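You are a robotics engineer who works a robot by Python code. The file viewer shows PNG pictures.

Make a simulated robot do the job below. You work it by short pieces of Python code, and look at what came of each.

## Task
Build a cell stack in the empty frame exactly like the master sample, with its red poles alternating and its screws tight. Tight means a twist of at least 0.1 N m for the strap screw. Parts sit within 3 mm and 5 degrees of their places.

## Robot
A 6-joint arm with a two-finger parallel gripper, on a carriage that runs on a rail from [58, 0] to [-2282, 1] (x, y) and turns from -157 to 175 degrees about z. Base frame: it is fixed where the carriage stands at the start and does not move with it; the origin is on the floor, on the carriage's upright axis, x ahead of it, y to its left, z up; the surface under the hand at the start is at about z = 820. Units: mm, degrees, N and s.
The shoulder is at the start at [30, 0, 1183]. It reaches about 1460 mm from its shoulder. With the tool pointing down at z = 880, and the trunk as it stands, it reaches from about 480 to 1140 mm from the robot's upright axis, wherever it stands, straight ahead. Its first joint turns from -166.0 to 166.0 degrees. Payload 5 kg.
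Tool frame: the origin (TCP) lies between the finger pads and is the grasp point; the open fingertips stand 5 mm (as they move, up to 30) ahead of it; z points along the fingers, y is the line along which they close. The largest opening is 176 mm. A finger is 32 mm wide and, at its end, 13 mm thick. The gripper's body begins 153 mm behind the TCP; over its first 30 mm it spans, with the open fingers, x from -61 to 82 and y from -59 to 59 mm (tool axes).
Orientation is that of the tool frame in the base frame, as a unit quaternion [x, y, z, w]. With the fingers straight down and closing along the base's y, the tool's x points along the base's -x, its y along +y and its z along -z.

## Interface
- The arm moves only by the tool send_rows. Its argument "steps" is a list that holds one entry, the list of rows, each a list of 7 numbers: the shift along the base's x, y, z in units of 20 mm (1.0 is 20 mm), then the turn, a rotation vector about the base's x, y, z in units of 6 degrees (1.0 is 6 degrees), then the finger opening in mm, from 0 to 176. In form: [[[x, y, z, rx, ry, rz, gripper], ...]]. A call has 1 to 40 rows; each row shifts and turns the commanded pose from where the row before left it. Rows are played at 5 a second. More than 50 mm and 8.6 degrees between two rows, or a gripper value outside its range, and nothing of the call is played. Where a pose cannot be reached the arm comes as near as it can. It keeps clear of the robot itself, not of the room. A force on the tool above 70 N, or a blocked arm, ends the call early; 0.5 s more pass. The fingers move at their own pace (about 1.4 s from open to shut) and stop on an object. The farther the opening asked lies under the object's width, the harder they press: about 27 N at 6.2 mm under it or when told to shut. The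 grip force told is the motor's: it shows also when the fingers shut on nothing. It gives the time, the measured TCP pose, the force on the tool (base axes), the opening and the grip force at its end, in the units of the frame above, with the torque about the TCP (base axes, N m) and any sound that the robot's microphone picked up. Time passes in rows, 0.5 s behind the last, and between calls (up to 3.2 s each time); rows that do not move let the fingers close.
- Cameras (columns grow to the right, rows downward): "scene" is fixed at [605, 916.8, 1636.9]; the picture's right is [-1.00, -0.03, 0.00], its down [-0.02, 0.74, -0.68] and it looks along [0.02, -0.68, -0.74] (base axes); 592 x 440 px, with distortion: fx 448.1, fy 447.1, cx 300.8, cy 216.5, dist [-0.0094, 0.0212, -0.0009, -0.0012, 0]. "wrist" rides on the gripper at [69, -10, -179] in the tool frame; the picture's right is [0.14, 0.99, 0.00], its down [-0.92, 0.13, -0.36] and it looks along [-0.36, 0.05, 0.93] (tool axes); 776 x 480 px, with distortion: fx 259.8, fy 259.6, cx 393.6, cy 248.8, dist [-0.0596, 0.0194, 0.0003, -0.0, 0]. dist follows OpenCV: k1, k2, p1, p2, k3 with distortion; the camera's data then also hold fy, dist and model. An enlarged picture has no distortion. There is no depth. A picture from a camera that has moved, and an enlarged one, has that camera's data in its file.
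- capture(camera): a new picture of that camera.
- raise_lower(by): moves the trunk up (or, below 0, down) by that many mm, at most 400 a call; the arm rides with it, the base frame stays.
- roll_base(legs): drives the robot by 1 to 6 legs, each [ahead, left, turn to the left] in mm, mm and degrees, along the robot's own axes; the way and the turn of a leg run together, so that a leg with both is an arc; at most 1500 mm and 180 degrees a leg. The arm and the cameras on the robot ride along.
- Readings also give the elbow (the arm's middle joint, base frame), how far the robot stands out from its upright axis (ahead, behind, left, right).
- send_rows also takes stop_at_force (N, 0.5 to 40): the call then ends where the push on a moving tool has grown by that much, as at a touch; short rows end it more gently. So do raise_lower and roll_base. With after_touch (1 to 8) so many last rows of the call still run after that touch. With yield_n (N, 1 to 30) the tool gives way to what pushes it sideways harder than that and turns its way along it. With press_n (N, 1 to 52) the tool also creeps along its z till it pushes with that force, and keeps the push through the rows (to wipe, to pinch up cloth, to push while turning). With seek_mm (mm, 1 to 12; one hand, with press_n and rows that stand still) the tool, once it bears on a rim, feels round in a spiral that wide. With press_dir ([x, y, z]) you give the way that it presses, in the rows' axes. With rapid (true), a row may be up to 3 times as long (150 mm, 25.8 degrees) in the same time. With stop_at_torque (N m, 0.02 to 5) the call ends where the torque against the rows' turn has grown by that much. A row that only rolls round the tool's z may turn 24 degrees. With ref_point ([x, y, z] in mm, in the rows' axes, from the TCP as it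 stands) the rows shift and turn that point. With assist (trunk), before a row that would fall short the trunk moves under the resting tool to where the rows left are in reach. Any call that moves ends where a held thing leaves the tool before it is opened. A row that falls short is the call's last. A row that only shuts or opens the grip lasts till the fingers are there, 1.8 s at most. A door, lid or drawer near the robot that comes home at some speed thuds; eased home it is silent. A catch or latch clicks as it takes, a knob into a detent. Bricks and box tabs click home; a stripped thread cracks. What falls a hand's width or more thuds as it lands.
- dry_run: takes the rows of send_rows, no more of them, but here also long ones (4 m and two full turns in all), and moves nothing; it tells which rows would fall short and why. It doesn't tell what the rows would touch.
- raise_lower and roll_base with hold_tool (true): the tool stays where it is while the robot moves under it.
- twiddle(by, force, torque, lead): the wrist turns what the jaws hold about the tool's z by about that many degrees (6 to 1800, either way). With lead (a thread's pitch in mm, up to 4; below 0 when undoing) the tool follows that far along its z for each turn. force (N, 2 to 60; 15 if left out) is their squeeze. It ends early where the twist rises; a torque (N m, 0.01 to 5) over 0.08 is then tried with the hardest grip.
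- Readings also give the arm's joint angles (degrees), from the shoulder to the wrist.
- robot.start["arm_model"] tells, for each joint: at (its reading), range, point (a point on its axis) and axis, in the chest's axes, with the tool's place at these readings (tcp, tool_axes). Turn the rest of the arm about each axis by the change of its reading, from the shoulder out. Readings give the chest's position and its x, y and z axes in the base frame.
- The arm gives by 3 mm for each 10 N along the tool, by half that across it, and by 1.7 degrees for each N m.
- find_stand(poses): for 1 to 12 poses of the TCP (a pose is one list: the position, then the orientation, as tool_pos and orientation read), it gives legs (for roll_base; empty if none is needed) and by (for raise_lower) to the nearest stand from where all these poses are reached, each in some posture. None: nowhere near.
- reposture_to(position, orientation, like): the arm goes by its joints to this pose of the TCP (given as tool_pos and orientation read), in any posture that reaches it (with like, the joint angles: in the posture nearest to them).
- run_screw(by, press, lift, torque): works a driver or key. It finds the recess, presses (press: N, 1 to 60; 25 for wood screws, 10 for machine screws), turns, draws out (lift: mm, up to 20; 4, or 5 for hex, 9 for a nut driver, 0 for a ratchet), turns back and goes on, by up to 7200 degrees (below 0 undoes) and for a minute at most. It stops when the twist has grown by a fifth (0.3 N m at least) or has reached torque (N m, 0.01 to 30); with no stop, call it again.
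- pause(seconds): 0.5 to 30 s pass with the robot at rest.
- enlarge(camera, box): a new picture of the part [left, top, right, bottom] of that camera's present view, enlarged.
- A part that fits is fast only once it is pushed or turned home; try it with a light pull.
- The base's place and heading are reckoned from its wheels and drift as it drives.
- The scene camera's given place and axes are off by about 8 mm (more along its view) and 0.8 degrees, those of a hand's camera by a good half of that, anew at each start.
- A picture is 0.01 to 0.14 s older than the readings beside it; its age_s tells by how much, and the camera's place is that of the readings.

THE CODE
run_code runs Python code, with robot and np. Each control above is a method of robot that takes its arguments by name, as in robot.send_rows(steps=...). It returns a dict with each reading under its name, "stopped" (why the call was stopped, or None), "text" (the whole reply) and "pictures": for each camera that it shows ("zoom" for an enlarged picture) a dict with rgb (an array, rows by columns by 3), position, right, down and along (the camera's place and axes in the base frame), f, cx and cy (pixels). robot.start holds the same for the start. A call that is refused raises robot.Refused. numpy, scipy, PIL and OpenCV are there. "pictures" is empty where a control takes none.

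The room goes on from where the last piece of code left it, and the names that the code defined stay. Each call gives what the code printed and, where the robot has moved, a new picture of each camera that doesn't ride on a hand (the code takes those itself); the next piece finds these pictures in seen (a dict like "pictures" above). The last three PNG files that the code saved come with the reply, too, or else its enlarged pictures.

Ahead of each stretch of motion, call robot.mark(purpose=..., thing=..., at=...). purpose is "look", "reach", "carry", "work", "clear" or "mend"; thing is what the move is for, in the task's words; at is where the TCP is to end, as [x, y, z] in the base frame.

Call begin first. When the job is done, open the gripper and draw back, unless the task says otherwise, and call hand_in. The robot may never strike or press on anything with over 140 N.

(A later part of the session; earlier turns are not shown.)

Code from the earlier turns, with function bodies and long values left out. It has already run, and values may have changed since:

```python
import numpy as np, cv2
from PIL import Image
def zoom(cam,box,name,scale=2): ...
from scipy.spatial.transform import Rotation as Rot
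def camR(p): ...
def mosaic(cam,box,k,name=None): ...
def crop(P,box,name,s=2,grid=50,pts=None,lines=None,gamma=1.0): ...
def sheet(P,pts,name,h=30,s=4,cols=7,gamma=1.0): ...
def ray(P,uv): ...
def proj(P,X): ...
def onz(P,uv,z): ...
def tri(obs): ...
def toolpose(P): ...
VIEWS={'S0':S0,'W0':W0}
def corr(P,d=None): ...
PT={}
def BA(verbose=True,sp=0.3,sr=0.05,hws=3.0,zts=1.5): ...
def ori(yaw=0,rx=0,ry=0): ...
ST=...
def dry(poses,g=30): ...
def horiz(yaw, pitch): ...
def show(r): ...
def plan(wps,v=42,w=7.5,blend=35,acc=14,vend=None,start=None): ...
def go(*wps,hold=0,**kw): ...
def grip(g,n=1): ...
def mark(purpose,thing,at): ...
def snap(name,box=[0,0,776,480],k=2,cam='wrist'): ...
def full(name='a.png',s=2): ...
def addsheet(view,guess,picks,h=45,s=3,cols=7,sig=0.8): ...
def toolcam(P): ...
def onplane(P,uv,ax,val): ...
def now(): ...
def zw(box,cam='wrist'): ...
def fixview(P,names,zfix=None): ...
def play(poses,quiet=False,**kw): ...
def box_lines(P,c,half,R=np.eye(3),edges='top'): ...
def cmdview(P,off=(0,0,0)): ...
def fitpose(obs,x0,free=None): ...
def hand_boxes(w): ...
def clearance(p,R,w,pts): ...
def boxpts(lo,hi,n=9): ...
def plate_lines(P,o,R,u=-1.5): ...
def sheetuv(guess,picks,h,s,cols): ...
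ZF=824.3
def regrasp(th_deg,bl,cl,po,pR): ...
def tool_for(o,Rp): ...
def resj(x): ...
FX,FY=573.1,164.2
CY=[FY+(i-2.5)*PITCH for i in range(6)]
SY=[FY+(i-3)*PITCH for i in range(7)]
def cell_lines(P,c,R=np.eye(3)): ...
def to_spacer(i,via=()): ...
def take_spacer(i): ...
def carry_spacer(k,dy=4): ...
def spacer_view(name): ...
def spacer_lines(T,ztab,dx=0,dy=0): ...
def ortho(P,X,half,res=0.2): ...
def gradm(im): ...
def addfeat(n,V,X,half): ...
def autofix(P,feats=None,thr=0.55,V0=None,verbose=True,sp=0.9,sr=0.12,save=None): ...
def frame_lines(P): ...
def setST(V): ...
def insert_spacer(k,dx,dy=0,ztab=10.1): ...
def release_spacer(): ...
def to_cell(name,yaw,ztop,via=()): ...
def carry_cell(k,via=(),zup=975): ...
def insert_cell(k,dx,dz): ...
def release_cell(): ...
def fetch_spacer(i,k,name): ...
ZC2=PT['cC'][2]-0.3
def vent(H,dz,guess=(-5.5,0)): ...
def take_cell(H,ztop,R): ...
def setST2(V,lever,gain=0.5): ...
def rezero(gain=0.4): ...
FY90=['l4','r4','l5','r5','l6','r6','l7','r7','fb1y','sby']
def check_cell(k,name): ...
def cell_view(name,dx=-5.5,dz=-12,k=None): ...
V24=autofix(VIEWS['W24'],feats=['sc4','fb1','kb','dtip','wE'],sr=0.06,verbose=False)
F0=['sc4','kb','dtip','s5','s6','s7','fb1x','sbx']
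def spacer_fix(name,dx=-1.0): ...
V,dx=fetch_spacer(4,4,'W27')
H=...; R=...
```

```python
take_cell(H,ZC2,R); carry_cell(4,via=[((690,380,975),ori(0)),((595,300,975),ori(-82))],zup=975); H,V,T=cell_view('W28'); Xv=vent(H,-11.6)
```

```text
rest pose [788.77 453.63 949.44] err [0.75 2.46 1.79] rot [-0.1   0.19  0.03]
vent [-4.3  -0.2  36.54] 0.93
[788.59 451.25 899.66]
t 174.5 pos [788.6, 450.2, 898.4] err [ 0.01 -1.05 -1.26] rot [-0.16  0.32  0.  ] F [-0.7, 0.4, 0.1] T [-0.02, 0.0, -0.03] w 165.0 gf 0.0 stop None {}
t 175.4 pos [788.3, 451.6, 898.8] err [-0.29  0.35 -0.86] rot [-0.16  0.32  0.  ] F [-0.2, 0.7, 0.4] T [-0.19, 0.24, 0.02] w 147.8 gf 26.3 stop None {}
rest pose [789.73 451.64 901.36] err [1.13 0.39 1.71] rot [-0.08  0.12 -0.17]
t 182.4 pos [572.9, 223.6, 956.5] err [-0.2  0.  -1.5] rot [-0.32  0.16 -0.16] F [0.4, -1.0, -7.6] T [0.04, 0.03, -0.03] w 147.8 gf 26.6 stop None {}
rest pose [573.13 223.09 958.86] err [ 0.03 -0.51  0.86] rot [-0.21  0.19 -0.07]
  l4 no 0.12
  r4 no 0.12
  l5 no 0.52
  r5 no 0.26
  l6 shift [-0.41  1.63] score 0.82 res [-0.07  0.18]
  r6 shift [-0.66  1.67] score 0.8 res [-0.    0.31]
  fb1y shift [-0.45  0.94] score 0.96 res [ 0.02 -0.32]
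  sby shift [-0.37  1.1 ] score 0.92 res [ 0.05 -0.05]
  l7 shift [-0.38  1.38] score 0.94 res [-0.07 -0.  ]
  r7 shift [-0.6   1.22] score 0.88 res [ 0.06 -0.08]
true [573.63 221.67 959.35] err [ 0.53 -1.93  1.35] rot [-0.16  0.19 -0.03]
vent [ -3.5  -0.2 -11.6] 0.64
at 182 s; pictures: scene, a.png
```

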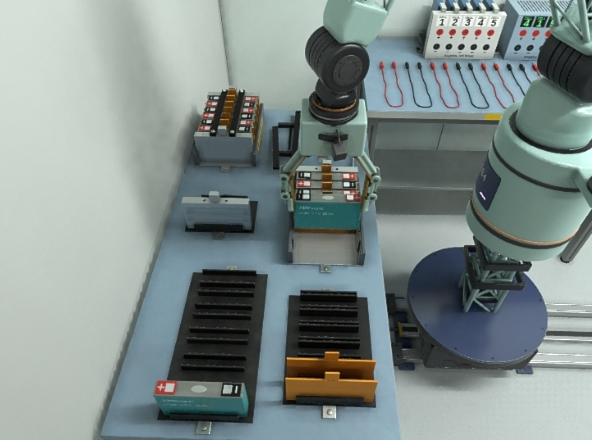

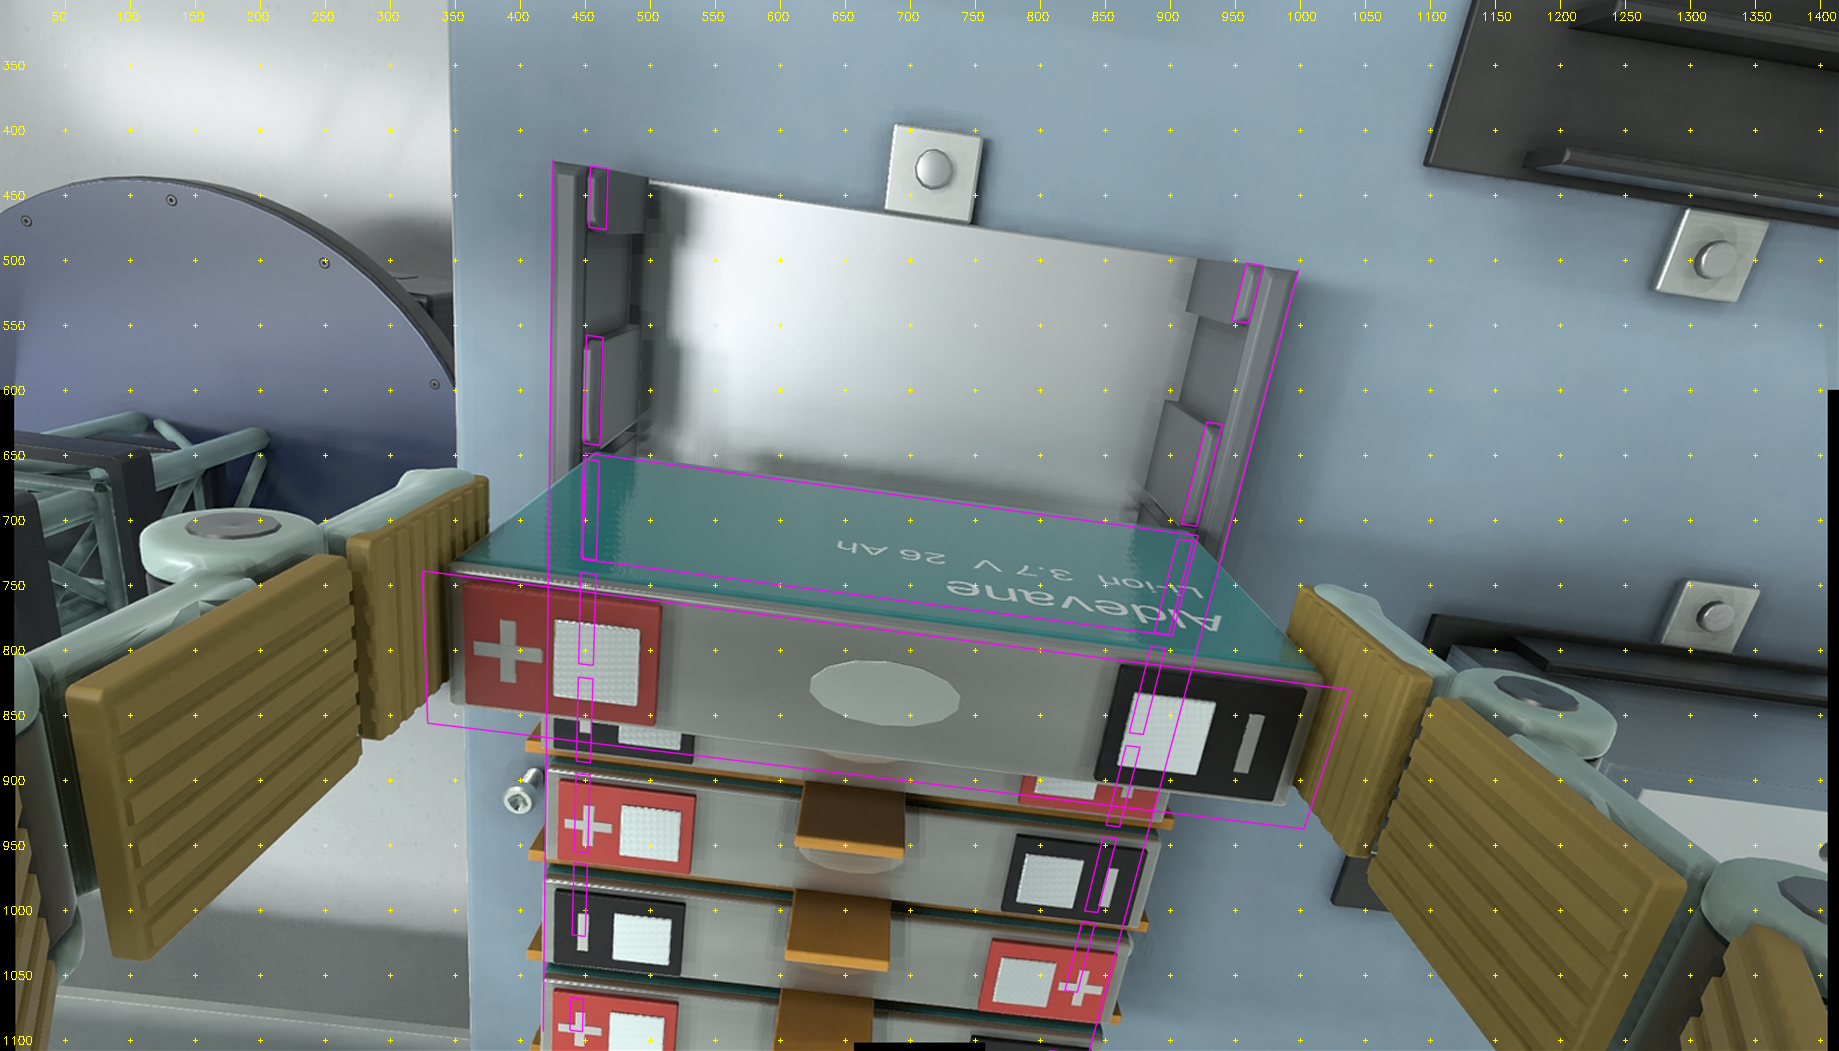

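```python
def cellmarks(H,guessdz,dx=-5.5):
    T=toolcam(H); best=None
    return T
H25=VIEWS['W25']; T25=toolcam(H25); T=toolcam(H)
a=crop(H25,[300,620,1060,960],None,s=2.4,grid=20); b=crop(H,[300,620,1060,960],None,s=2.4,grid=20)
Image.fromarray(np.vstack([a,b])).save('a.png')
```

```text
at 182 s; pictures: a.png
```

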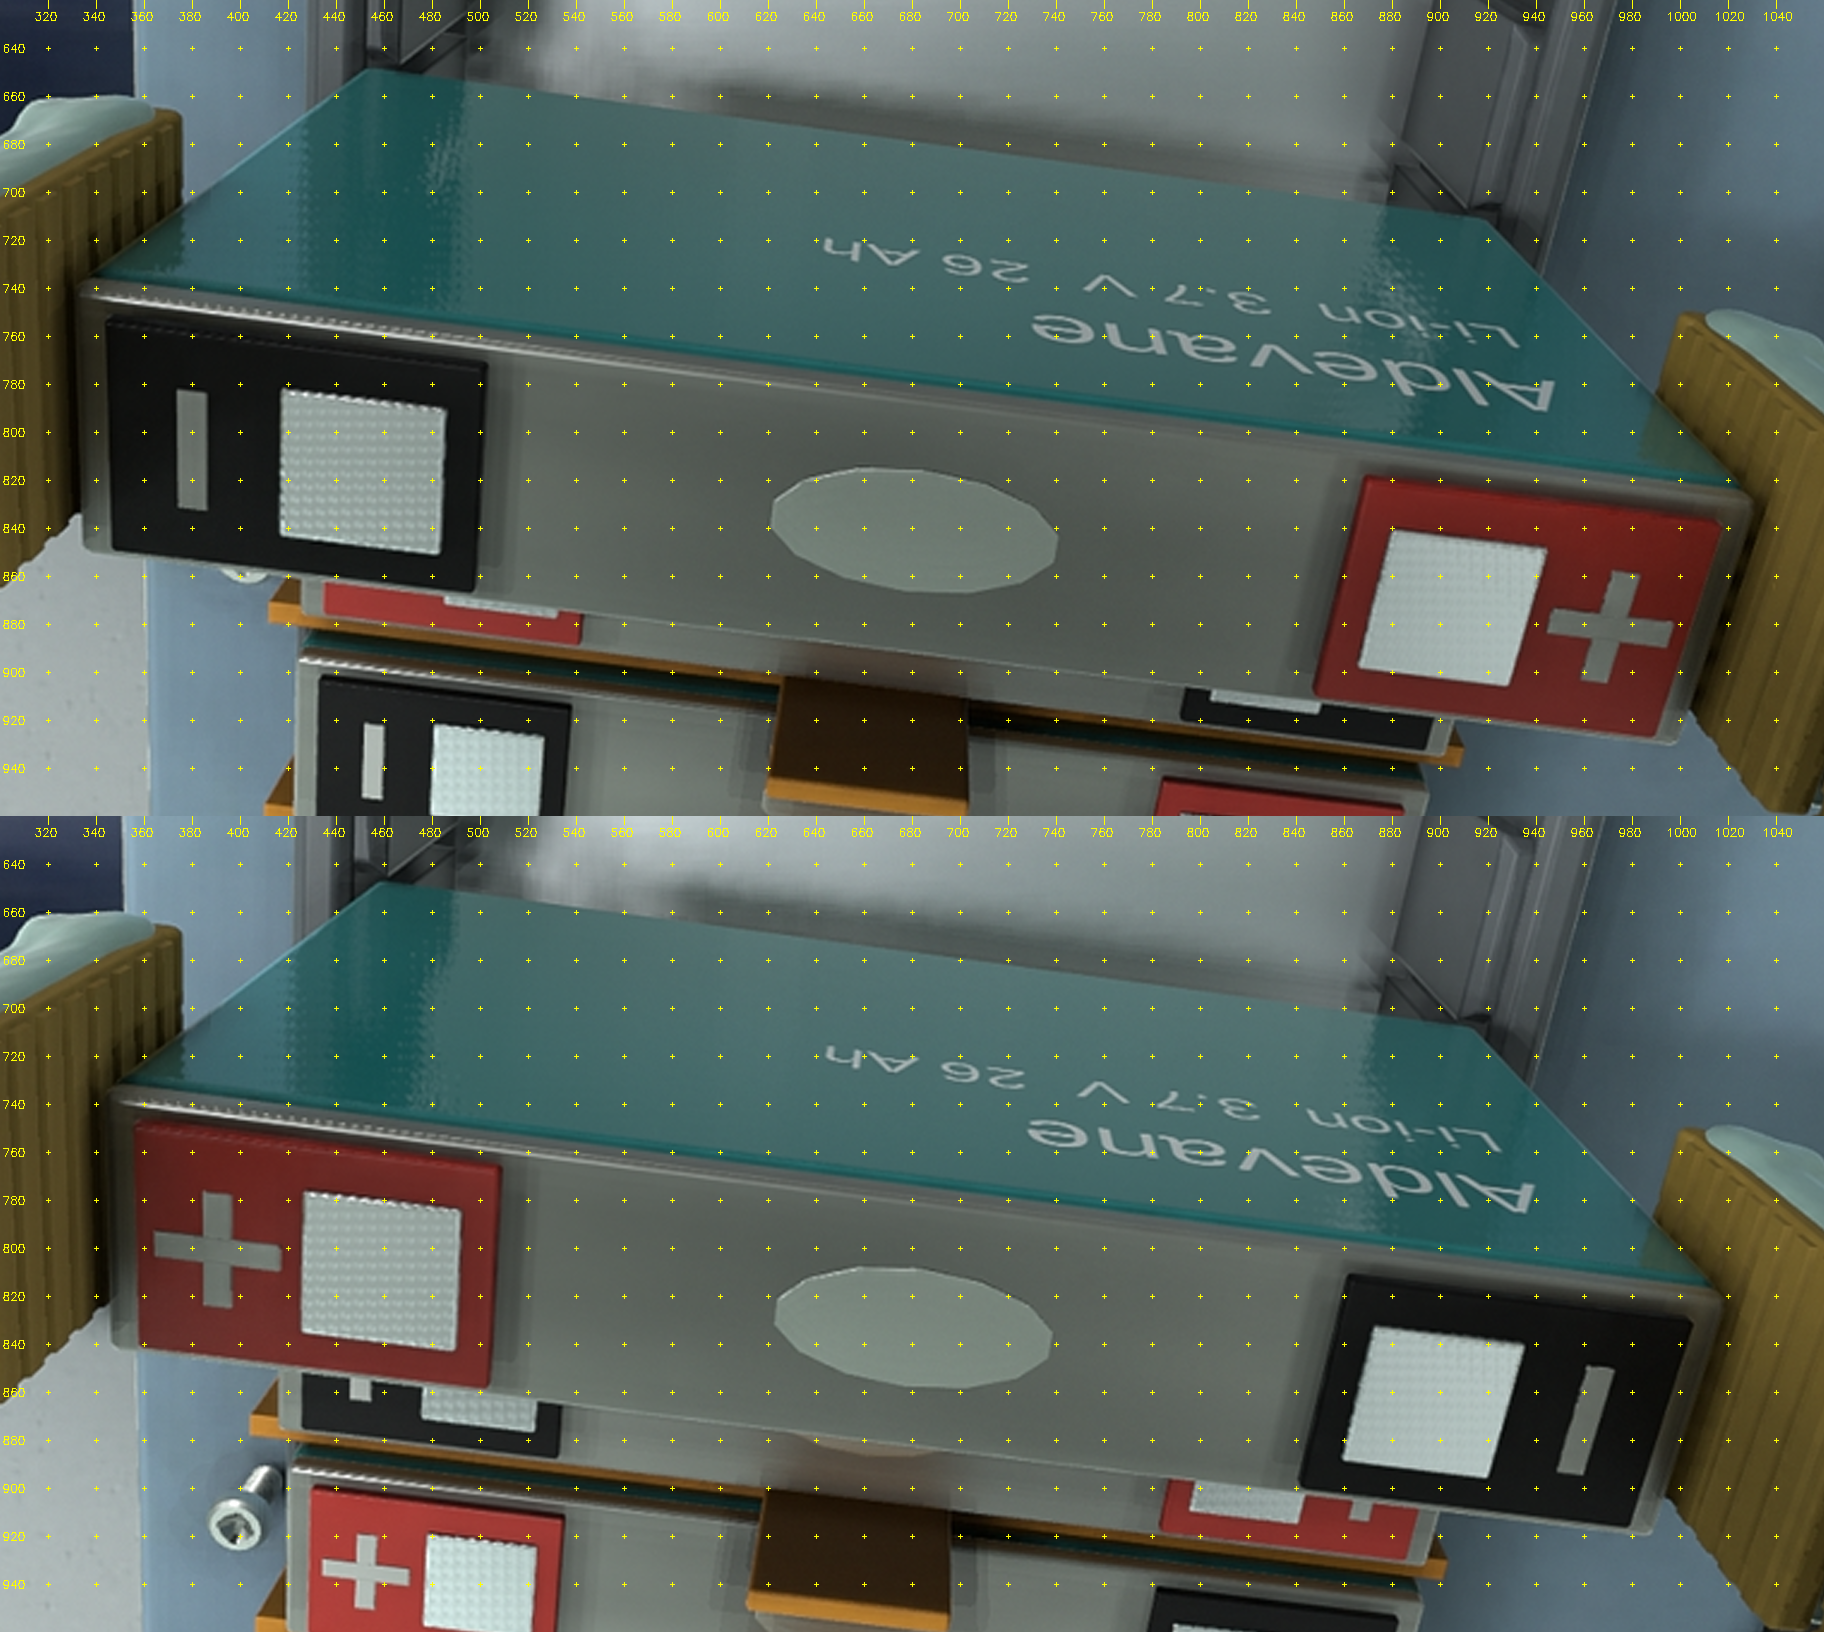

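```python
Xv=vent(H,-5.0,guess=(-6,0)); print(onz(T,(456,647),-4.7+88.6),onz(T,(915,708),-4.7+88.6))
setST2(V,(0,0,77)); insert_cell(4,float(np.clip(Xv[0],-7,-5.5)),-4.7); H,V=check_cell(4,'W29')
```

```text
vent [-6.6  0.  -5. ] 0.74
[  6.56 -74.17  83.9 ] [ 6.88 74.25 83.9 ]
t 185.1 pos [572.6, 217.2, 906.0] err [-0.5  1.1 -1.4] rot [-0.16 -0.   -0.  ] F [0.1, 1.5, 0.2] T [-0.02, 0.25, 0.02] w 147.8 gf 27.4 stop None {}
rest pose [572.1  217.11 907.7 ] err [-1.    1.01  0.3 ] rot [0.02 0.12 0.06]
above seat -0.7999999999999545
true [572.38 216.02 907.99] [0.05 0.12 0.06]
at 185 s; pictures: scene, a.png
```

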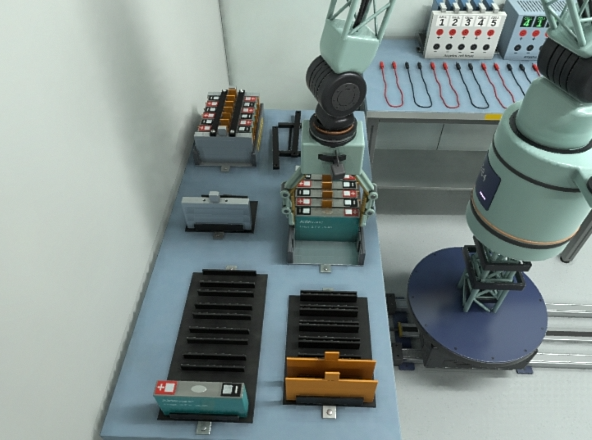

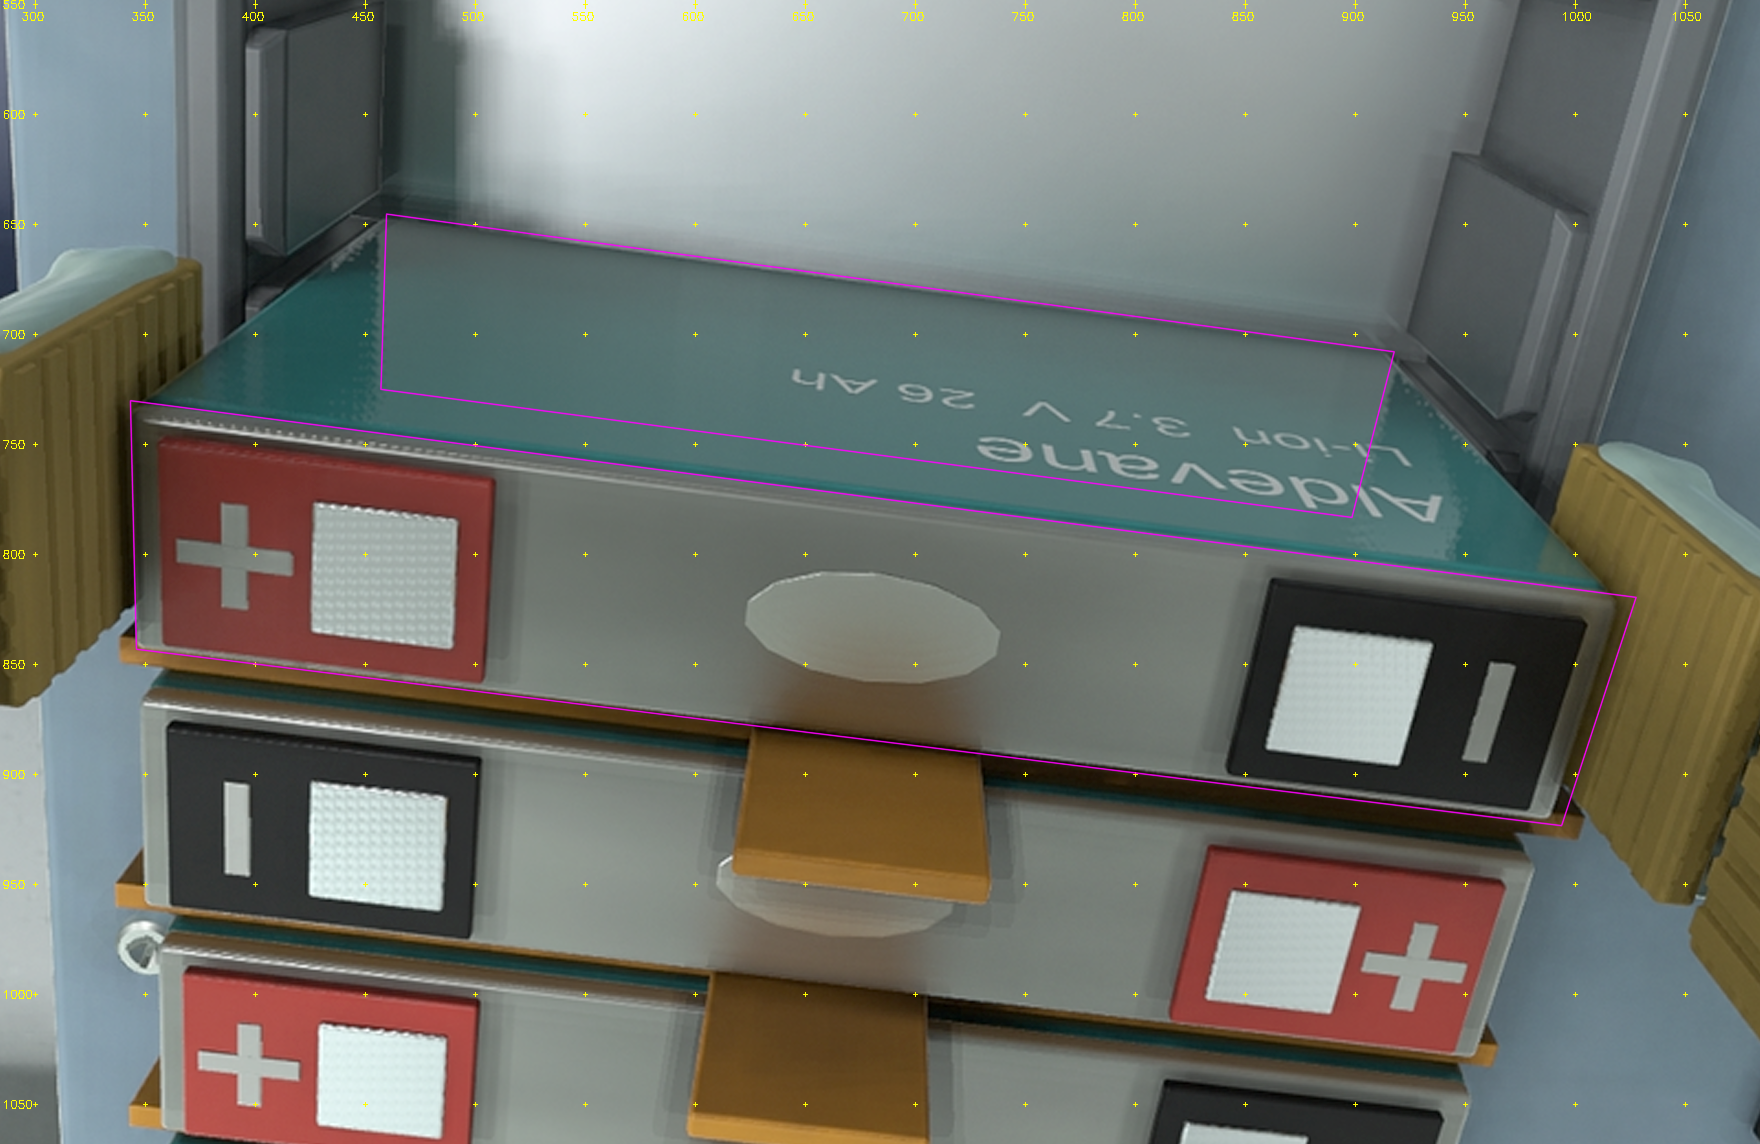

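```python
release_cell(); V,dx=fetch_spacer(5,5,'W30')
```

```text
t 186.9 pos [572.6, 217.2, 906.4] err [-0.5  1.1 -1. ] rot [-0.08  0.08 -0.  ] F [-0.3, 0.3, -1.2] T [-0.03, 0.01, 0.01] w 159.7 gf 0.0 stop None {}
t 190.7 pos [566.1, 569.5, 972.3] err [-2.   2.9 -2.7] rot [-0.11  0.    0.  ] F [1.3, 0.8, -1.0] T [-0.04, 0.04, -0.03] w 15.9 gf 0.1 stop None {}
rest pose [567.64 568.2  973.2 ] err [-0.46  1.6  -1.8 ] rot [-0.13  0.1   0.07]
t 191.8 pos [567.5, 567.1, 942.1] err [-0.6  0.5 -1.3] rot [ 0.    0.   -0.11] F [0.5, -0.4, 0.3] T [-0.02, 0.04, 0.0] w 15.9 gf 0.0 stop None {}
t 192.8 pos [567.4, 567.1, 942.3] err [-0.7  0.5 -1.1] rot [0.11 0.   0.  ] F [0.2, 1.0, 0.2] T [0.0, 0.04, 0.01] w 2.7 gf 20.7 stop None {}
rest pose [569.01 566.63 944.35] err [0.91 0.03 0.95] rot [ 0.09  0.09 -0.12]
t 197.1 pos [574.3, 228.4, 997.1] err [ 1.2 -1.   0.1] rot [ 0.   -0.11  0.11] F [0.5, -0.5, -1.3] T [0.03, 0.0, 0.01] w 2.7 gf 20.8 stop None {}
rest pose [573.79 228.59 998.2 ] err [ 0.69 -0.81  1.2 ] rot [0.01 0.12 0.05]
  sc4 no 0.6
  dtip no 0.59
  s5 no 0.47
  kb shift [ 0.45 -0.47] score 0.76 res [0.12 0.  ]
  s6 shift [-0.19  0.2 ] score 0.9 res [-0.05  0.16]
  s7 shift [-0.23  0.25] score 0.91 res [-0.06  0.24]
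  fb1x shift [-0.26 -0.53] score 0.94 res [ 0.01 -0.49]
  sbx shift [-0.36 -0.21] score 0.86 res [-0.02 -0.06]
true [573.91 228.13 998.34] err [ 0.81 -1.27  1.34] rot [ 0.14  0.11 -0.01]
dx -0.20000000000044338
at 197 s; pictures: scene, a.png
```

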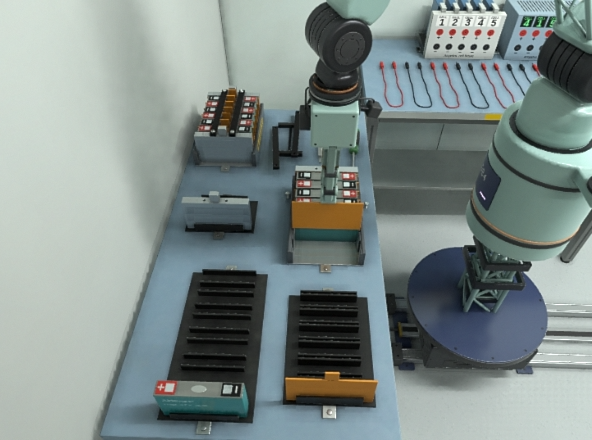

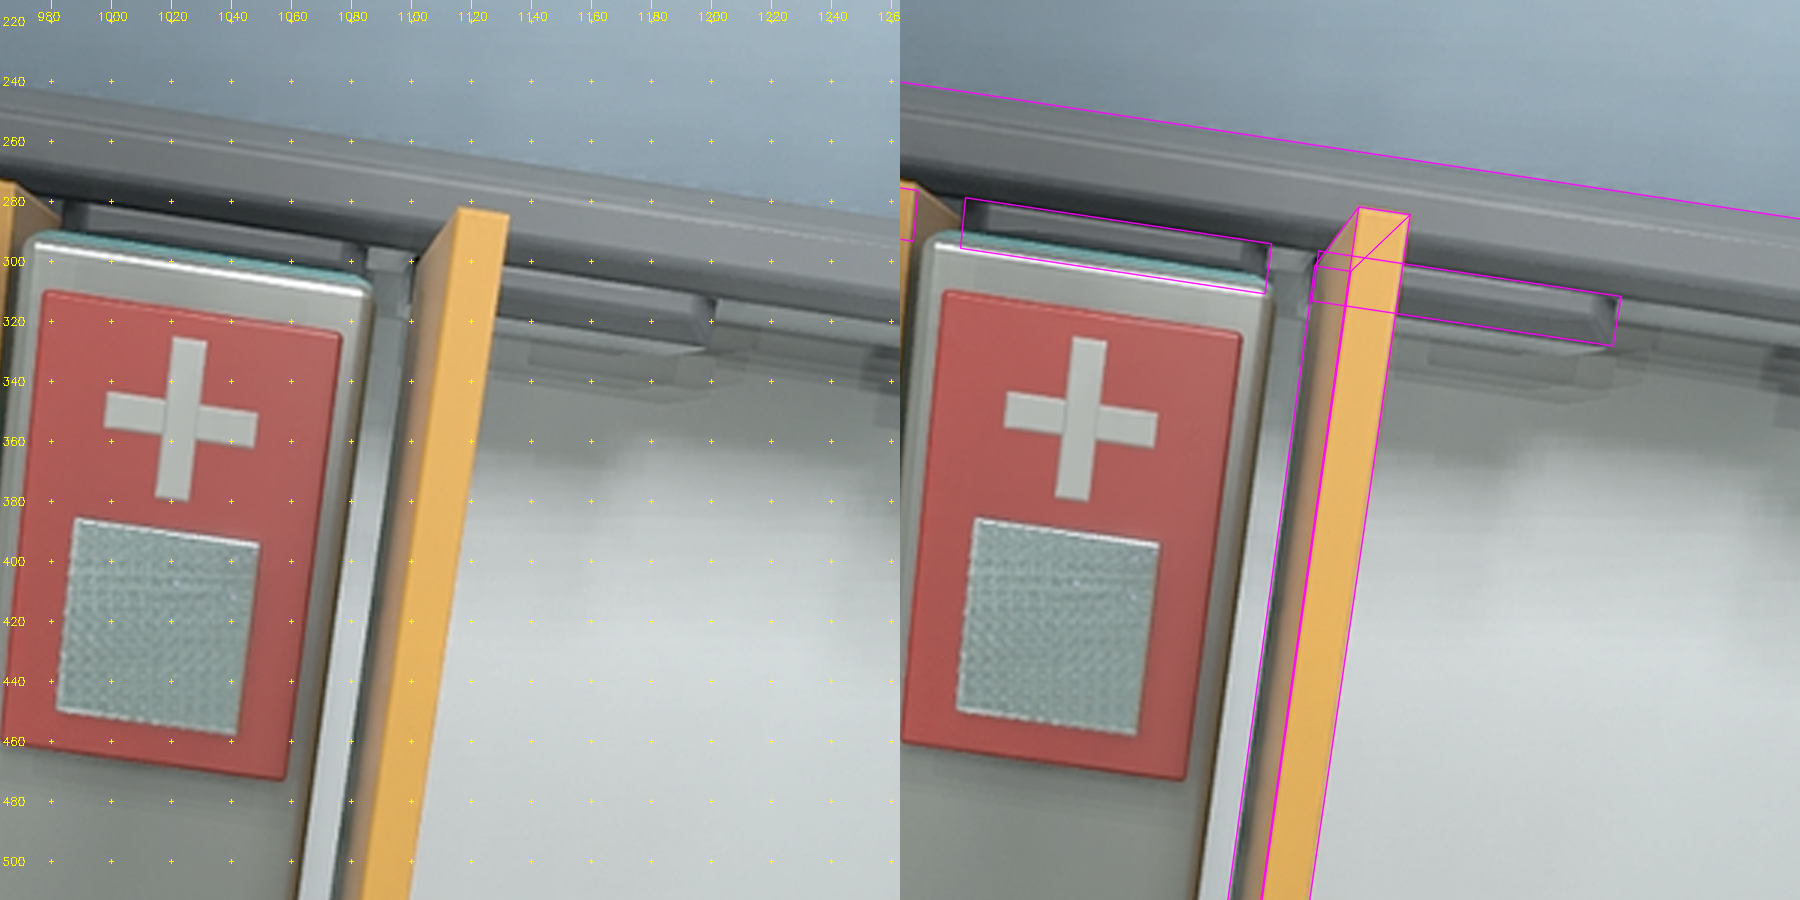

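```python
setST2(V,(0,0,120)); r=insert_spacer(5,-0.1,ztab=9.8)
if ST['p'][2]<946.5:
    release_spacer(); p=ST['p']
    c,R,H=to_cell('cF',-90,ZC2,via=[((p[0],p[1],985),None,9),((p[0]+30,p[1]+50,1005),ori(-12),168)])
```

```text
STOPPED: stopped in row 8: the force on the tool changed by as much as was asked; the commanded pose now lies on the row's line, as far along as the tool got
t 200.2 pos [572.8, 227.0, 943.0] err [-0.2  1.5  0. ] rot [ 0.   -0.11  0.11] F [0.7, -1.0, 1.1] T [-0.01, 0.0, 0.07] w 2.7 gf 21.3 stop stopped in row 8: the force on the tool changed by as much as was asked; the commanded pose now lies on the row's line, as far along as the tool got {}
rest pose [571.94 225.8  944.54] err [-1.06  0.3   1.54] rot [-0.08  0.07  0.03]
above seat -0.8999999999998636
t 200.9 pos [572.9, 227.0, 942.9] err [-0.1  1.5 -0.1] rot [ 0.   -0.11  0.11] F [0.6, -0.3, 0.3] T [0.01, -0.02, 0.04] w 8.2 gf 0.2 stop None {}
t 204.9 pos [787.3, 629.5, 947.2] err [-0.64 -0.45 -0.46] rot [-0.24  0.08 -0.  ] F [0.2, 0.0, -0.1] T [0.02, 0.0, 0.0] w 167.8 gf 0.1 stop None {}
rest pose [787.88 629.96 948.66] err [-0.06  0.02  1.  ] rot [-0.26 -0.03  0.16]
at 205 s; pictures: scene, a.png
```

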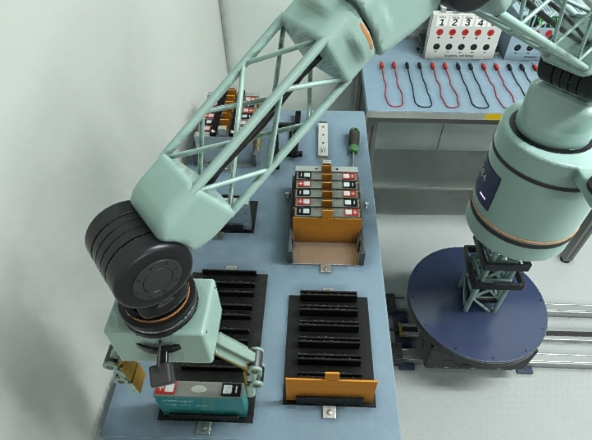

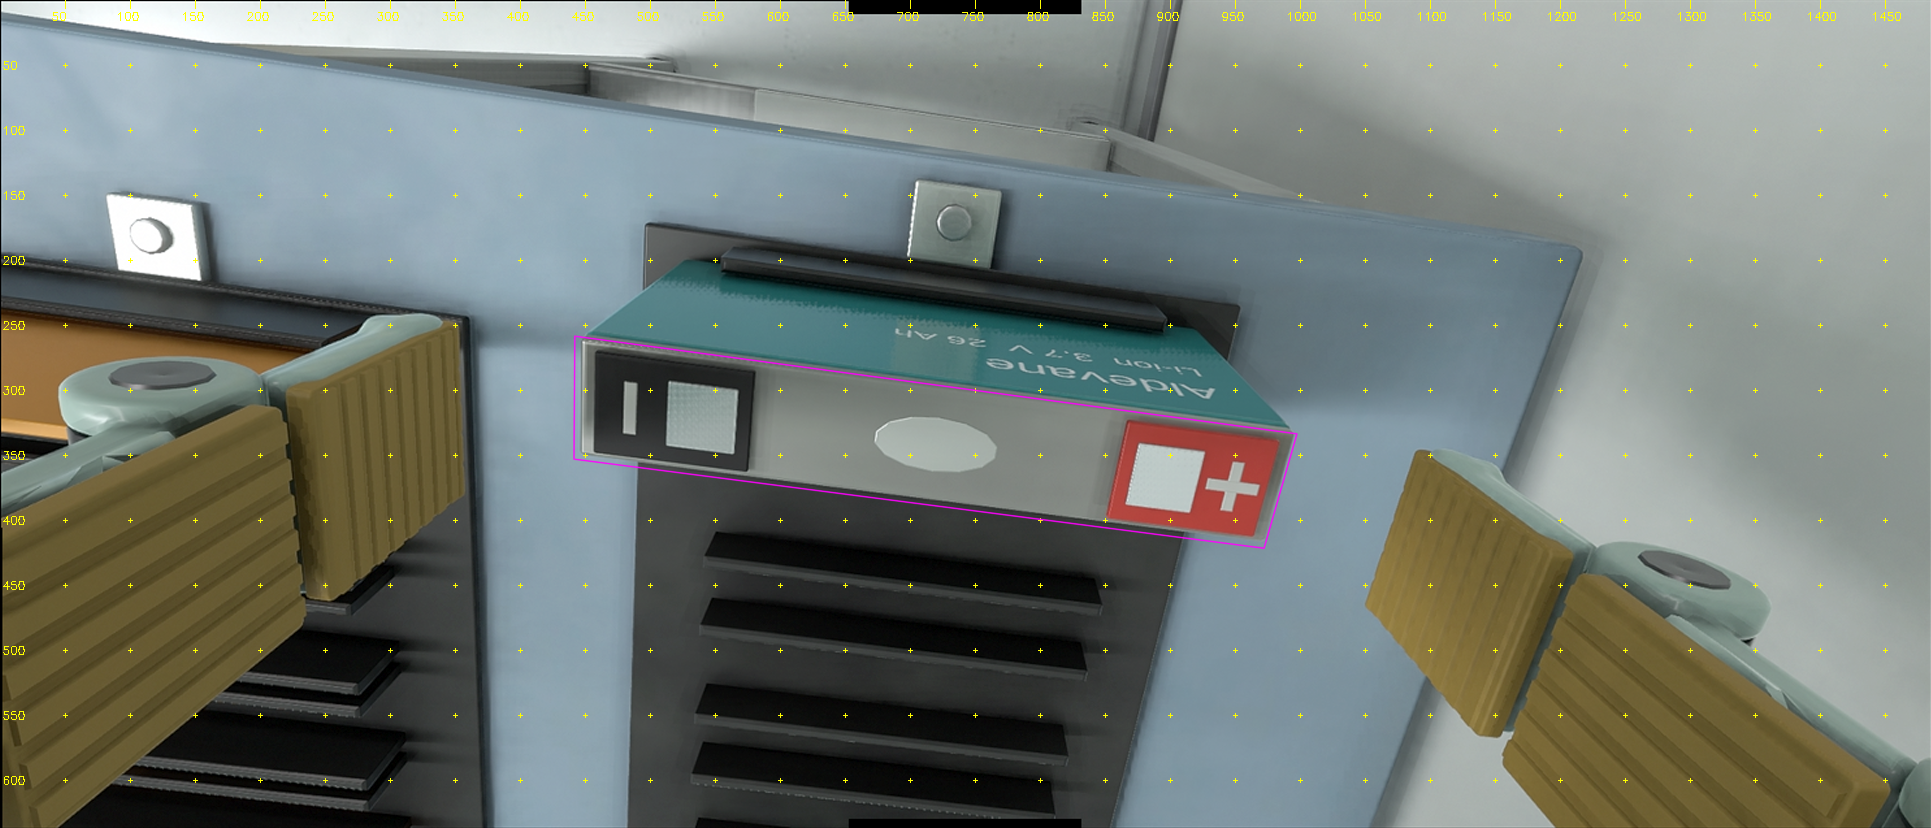

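```python
import inspect
mark('reach','cell',c)
take_cell(H,ZC2,R)
print(ST['last']['width'],ST['last']['gripper_force'])
carry_cell(5,via=[((740,470,977),)],zup=977)
H,V,T=cell_view('W31'); Xv=vent(H,-11.6)
```

```text
rest pose [787.88 629.96 948.66] err [-0.06  0.02  1.  ] rot [-0.26 -0.03  0.16]
vent [-4.5   0.4  35.91] 0.95
[788.08 630.72 899.66]
t 206.2 pos [787.5, 631.9, 901.3] err [-0.58  1.18  1.64] rot [0.16 0.   0.16] F [0.3, 0.0, -0.1] T [-0.01, -0.03, -0.01] w 165.0 gf 0.0 stop None {}
t 207.2 pos [787.4, 631.5, 901.6] err [-0.68  0.78  1.94] rot [ 0.24 -0.08 -0.  ] F [-0.5, -1.2, 0.0] T [0.18, -0.9, 0.01] w 148.0 gf 26.9 stop None {}
rest pose [786.77 631.54 901.88] err [-1.31  0.82  2.23] rot [ 0.22 -0.04  0.12]
148.0 26.9
t 211.8 pos [574.2, 256.3, 957.6] err [ 1.1  2.1 -0.4] rot [0.32 0.   0.16] F [-0.8, -0.2, -7.1] T [0.05, 0.06, -0.01] w 148.0 gf 26.7 stop None {}
rest pose [572.2  256.48 960.57] err [-0.9   2.28  2.57] rot [0.3  0.11 0.12]
  l4 no 0.07
  r4 no 0.36
  l5 no 0.14
  r5 no 0.16
  l6 no 0.22
  r6 no 0.14
  r7 no 0.6
  fb1y shift [-0.73  1.2 ] score 0.91 res [ 0.05 -0.28]
  sby shift [-0.73  1.65] score 0.85 res [-0.01  0.07]
  l7 shift [-1.02  1.75] score 0.81 res [-0.06  0.2 ]
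true [573.06 254.96 960.06] err [-0.04  0.76  2.06] rot [0.3  0.11 0.19]
vent [ -6.1   0.2 -11.6] 0.78
at 212 s; pictures: scene, a.png
```

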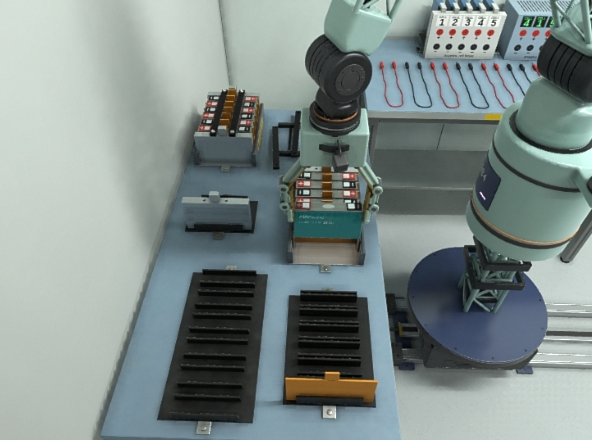

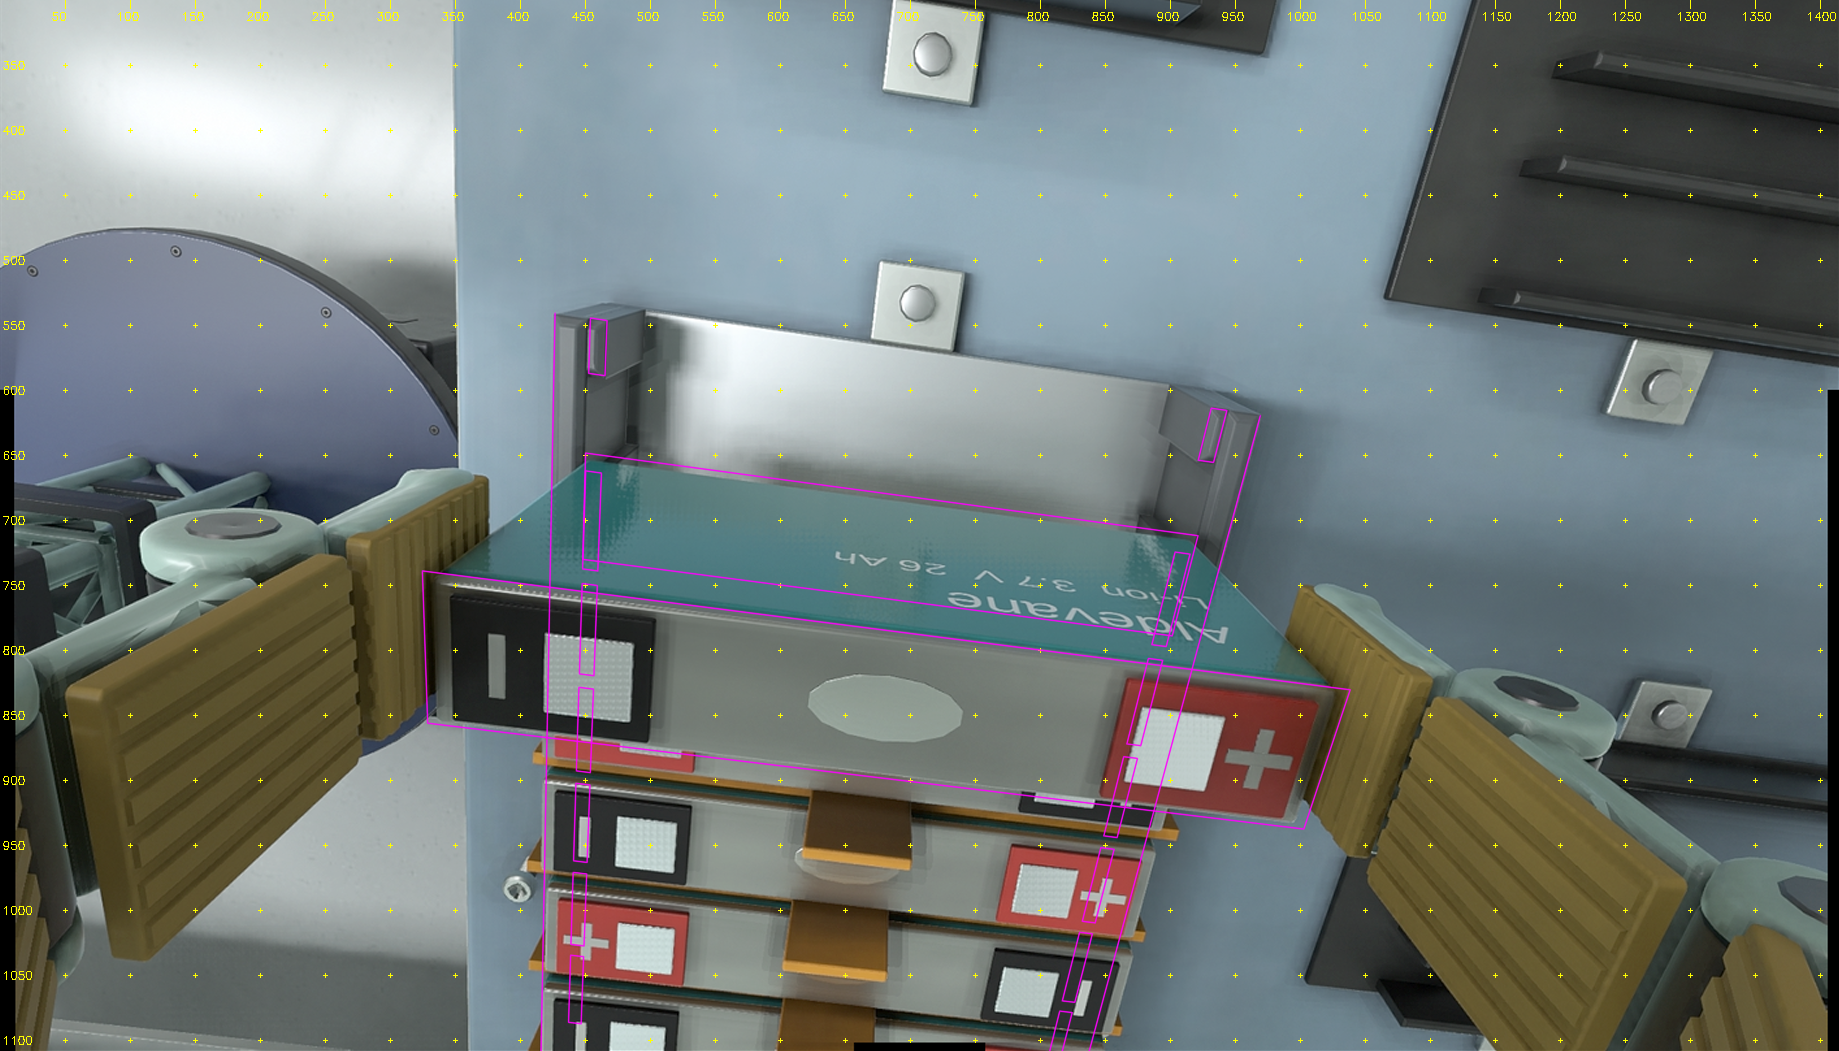

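```python
for dz in(-12,-11,-10,-9,-8): vent(H,dz)
L=cell_lines(T,(-5.8,0.2,-10))[:8]
crop(H,[250,600,1100,1000],'a.png',s=2,grid=50,lines=L,gamma=0.8);
```

```text
vent [ -5.9   0.2 -12. ] 0.78
vent [ -6.3   0.2 -11. ] 0.77
vent [ -6.9   0.2 -10. ] 0.78
vent [-7.3  0.2 -9. ] 0.76
vent [-7.9  0.2 -8. ] 0.75
at 212 s; pictures: a.png
```

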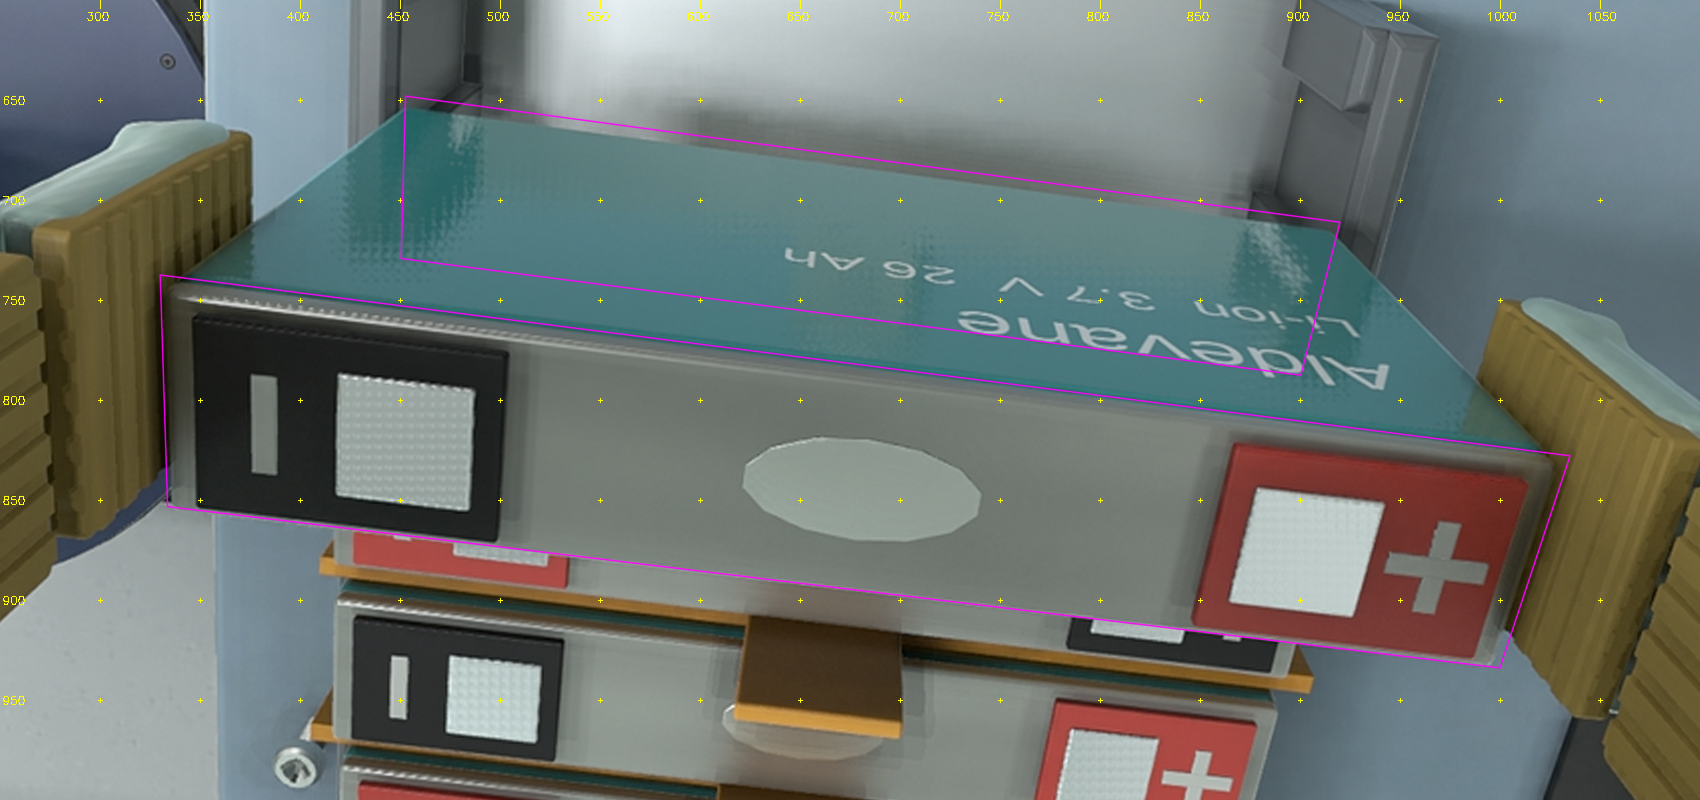

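```python
setST2(V,(0,0,77)); insert_cell(5,-6.6,-9.8); H,V=check_cell(5,'W32')
```

```text
t 214.7 pos [572.5, 246.8, 900.9] err [-0.6  0.1 -1.4] rot [ 0.   -0.16 -0.  ] F [-0.6, 1.6, -4.5] T [0.19, -0.15, -0.07] w 148.0 gf 27.0 stop None {}
rest pose [571.46 246.64 903.05] err [-1.64 -0.06  0.75] rot [ 0.   -0.11 -0.06]
above seat -0.7999999999999545
true [572.82 245.78 902.95] [ 0.04 -0.11  0.03]
at 215 s; pictures: scene, a.png
```

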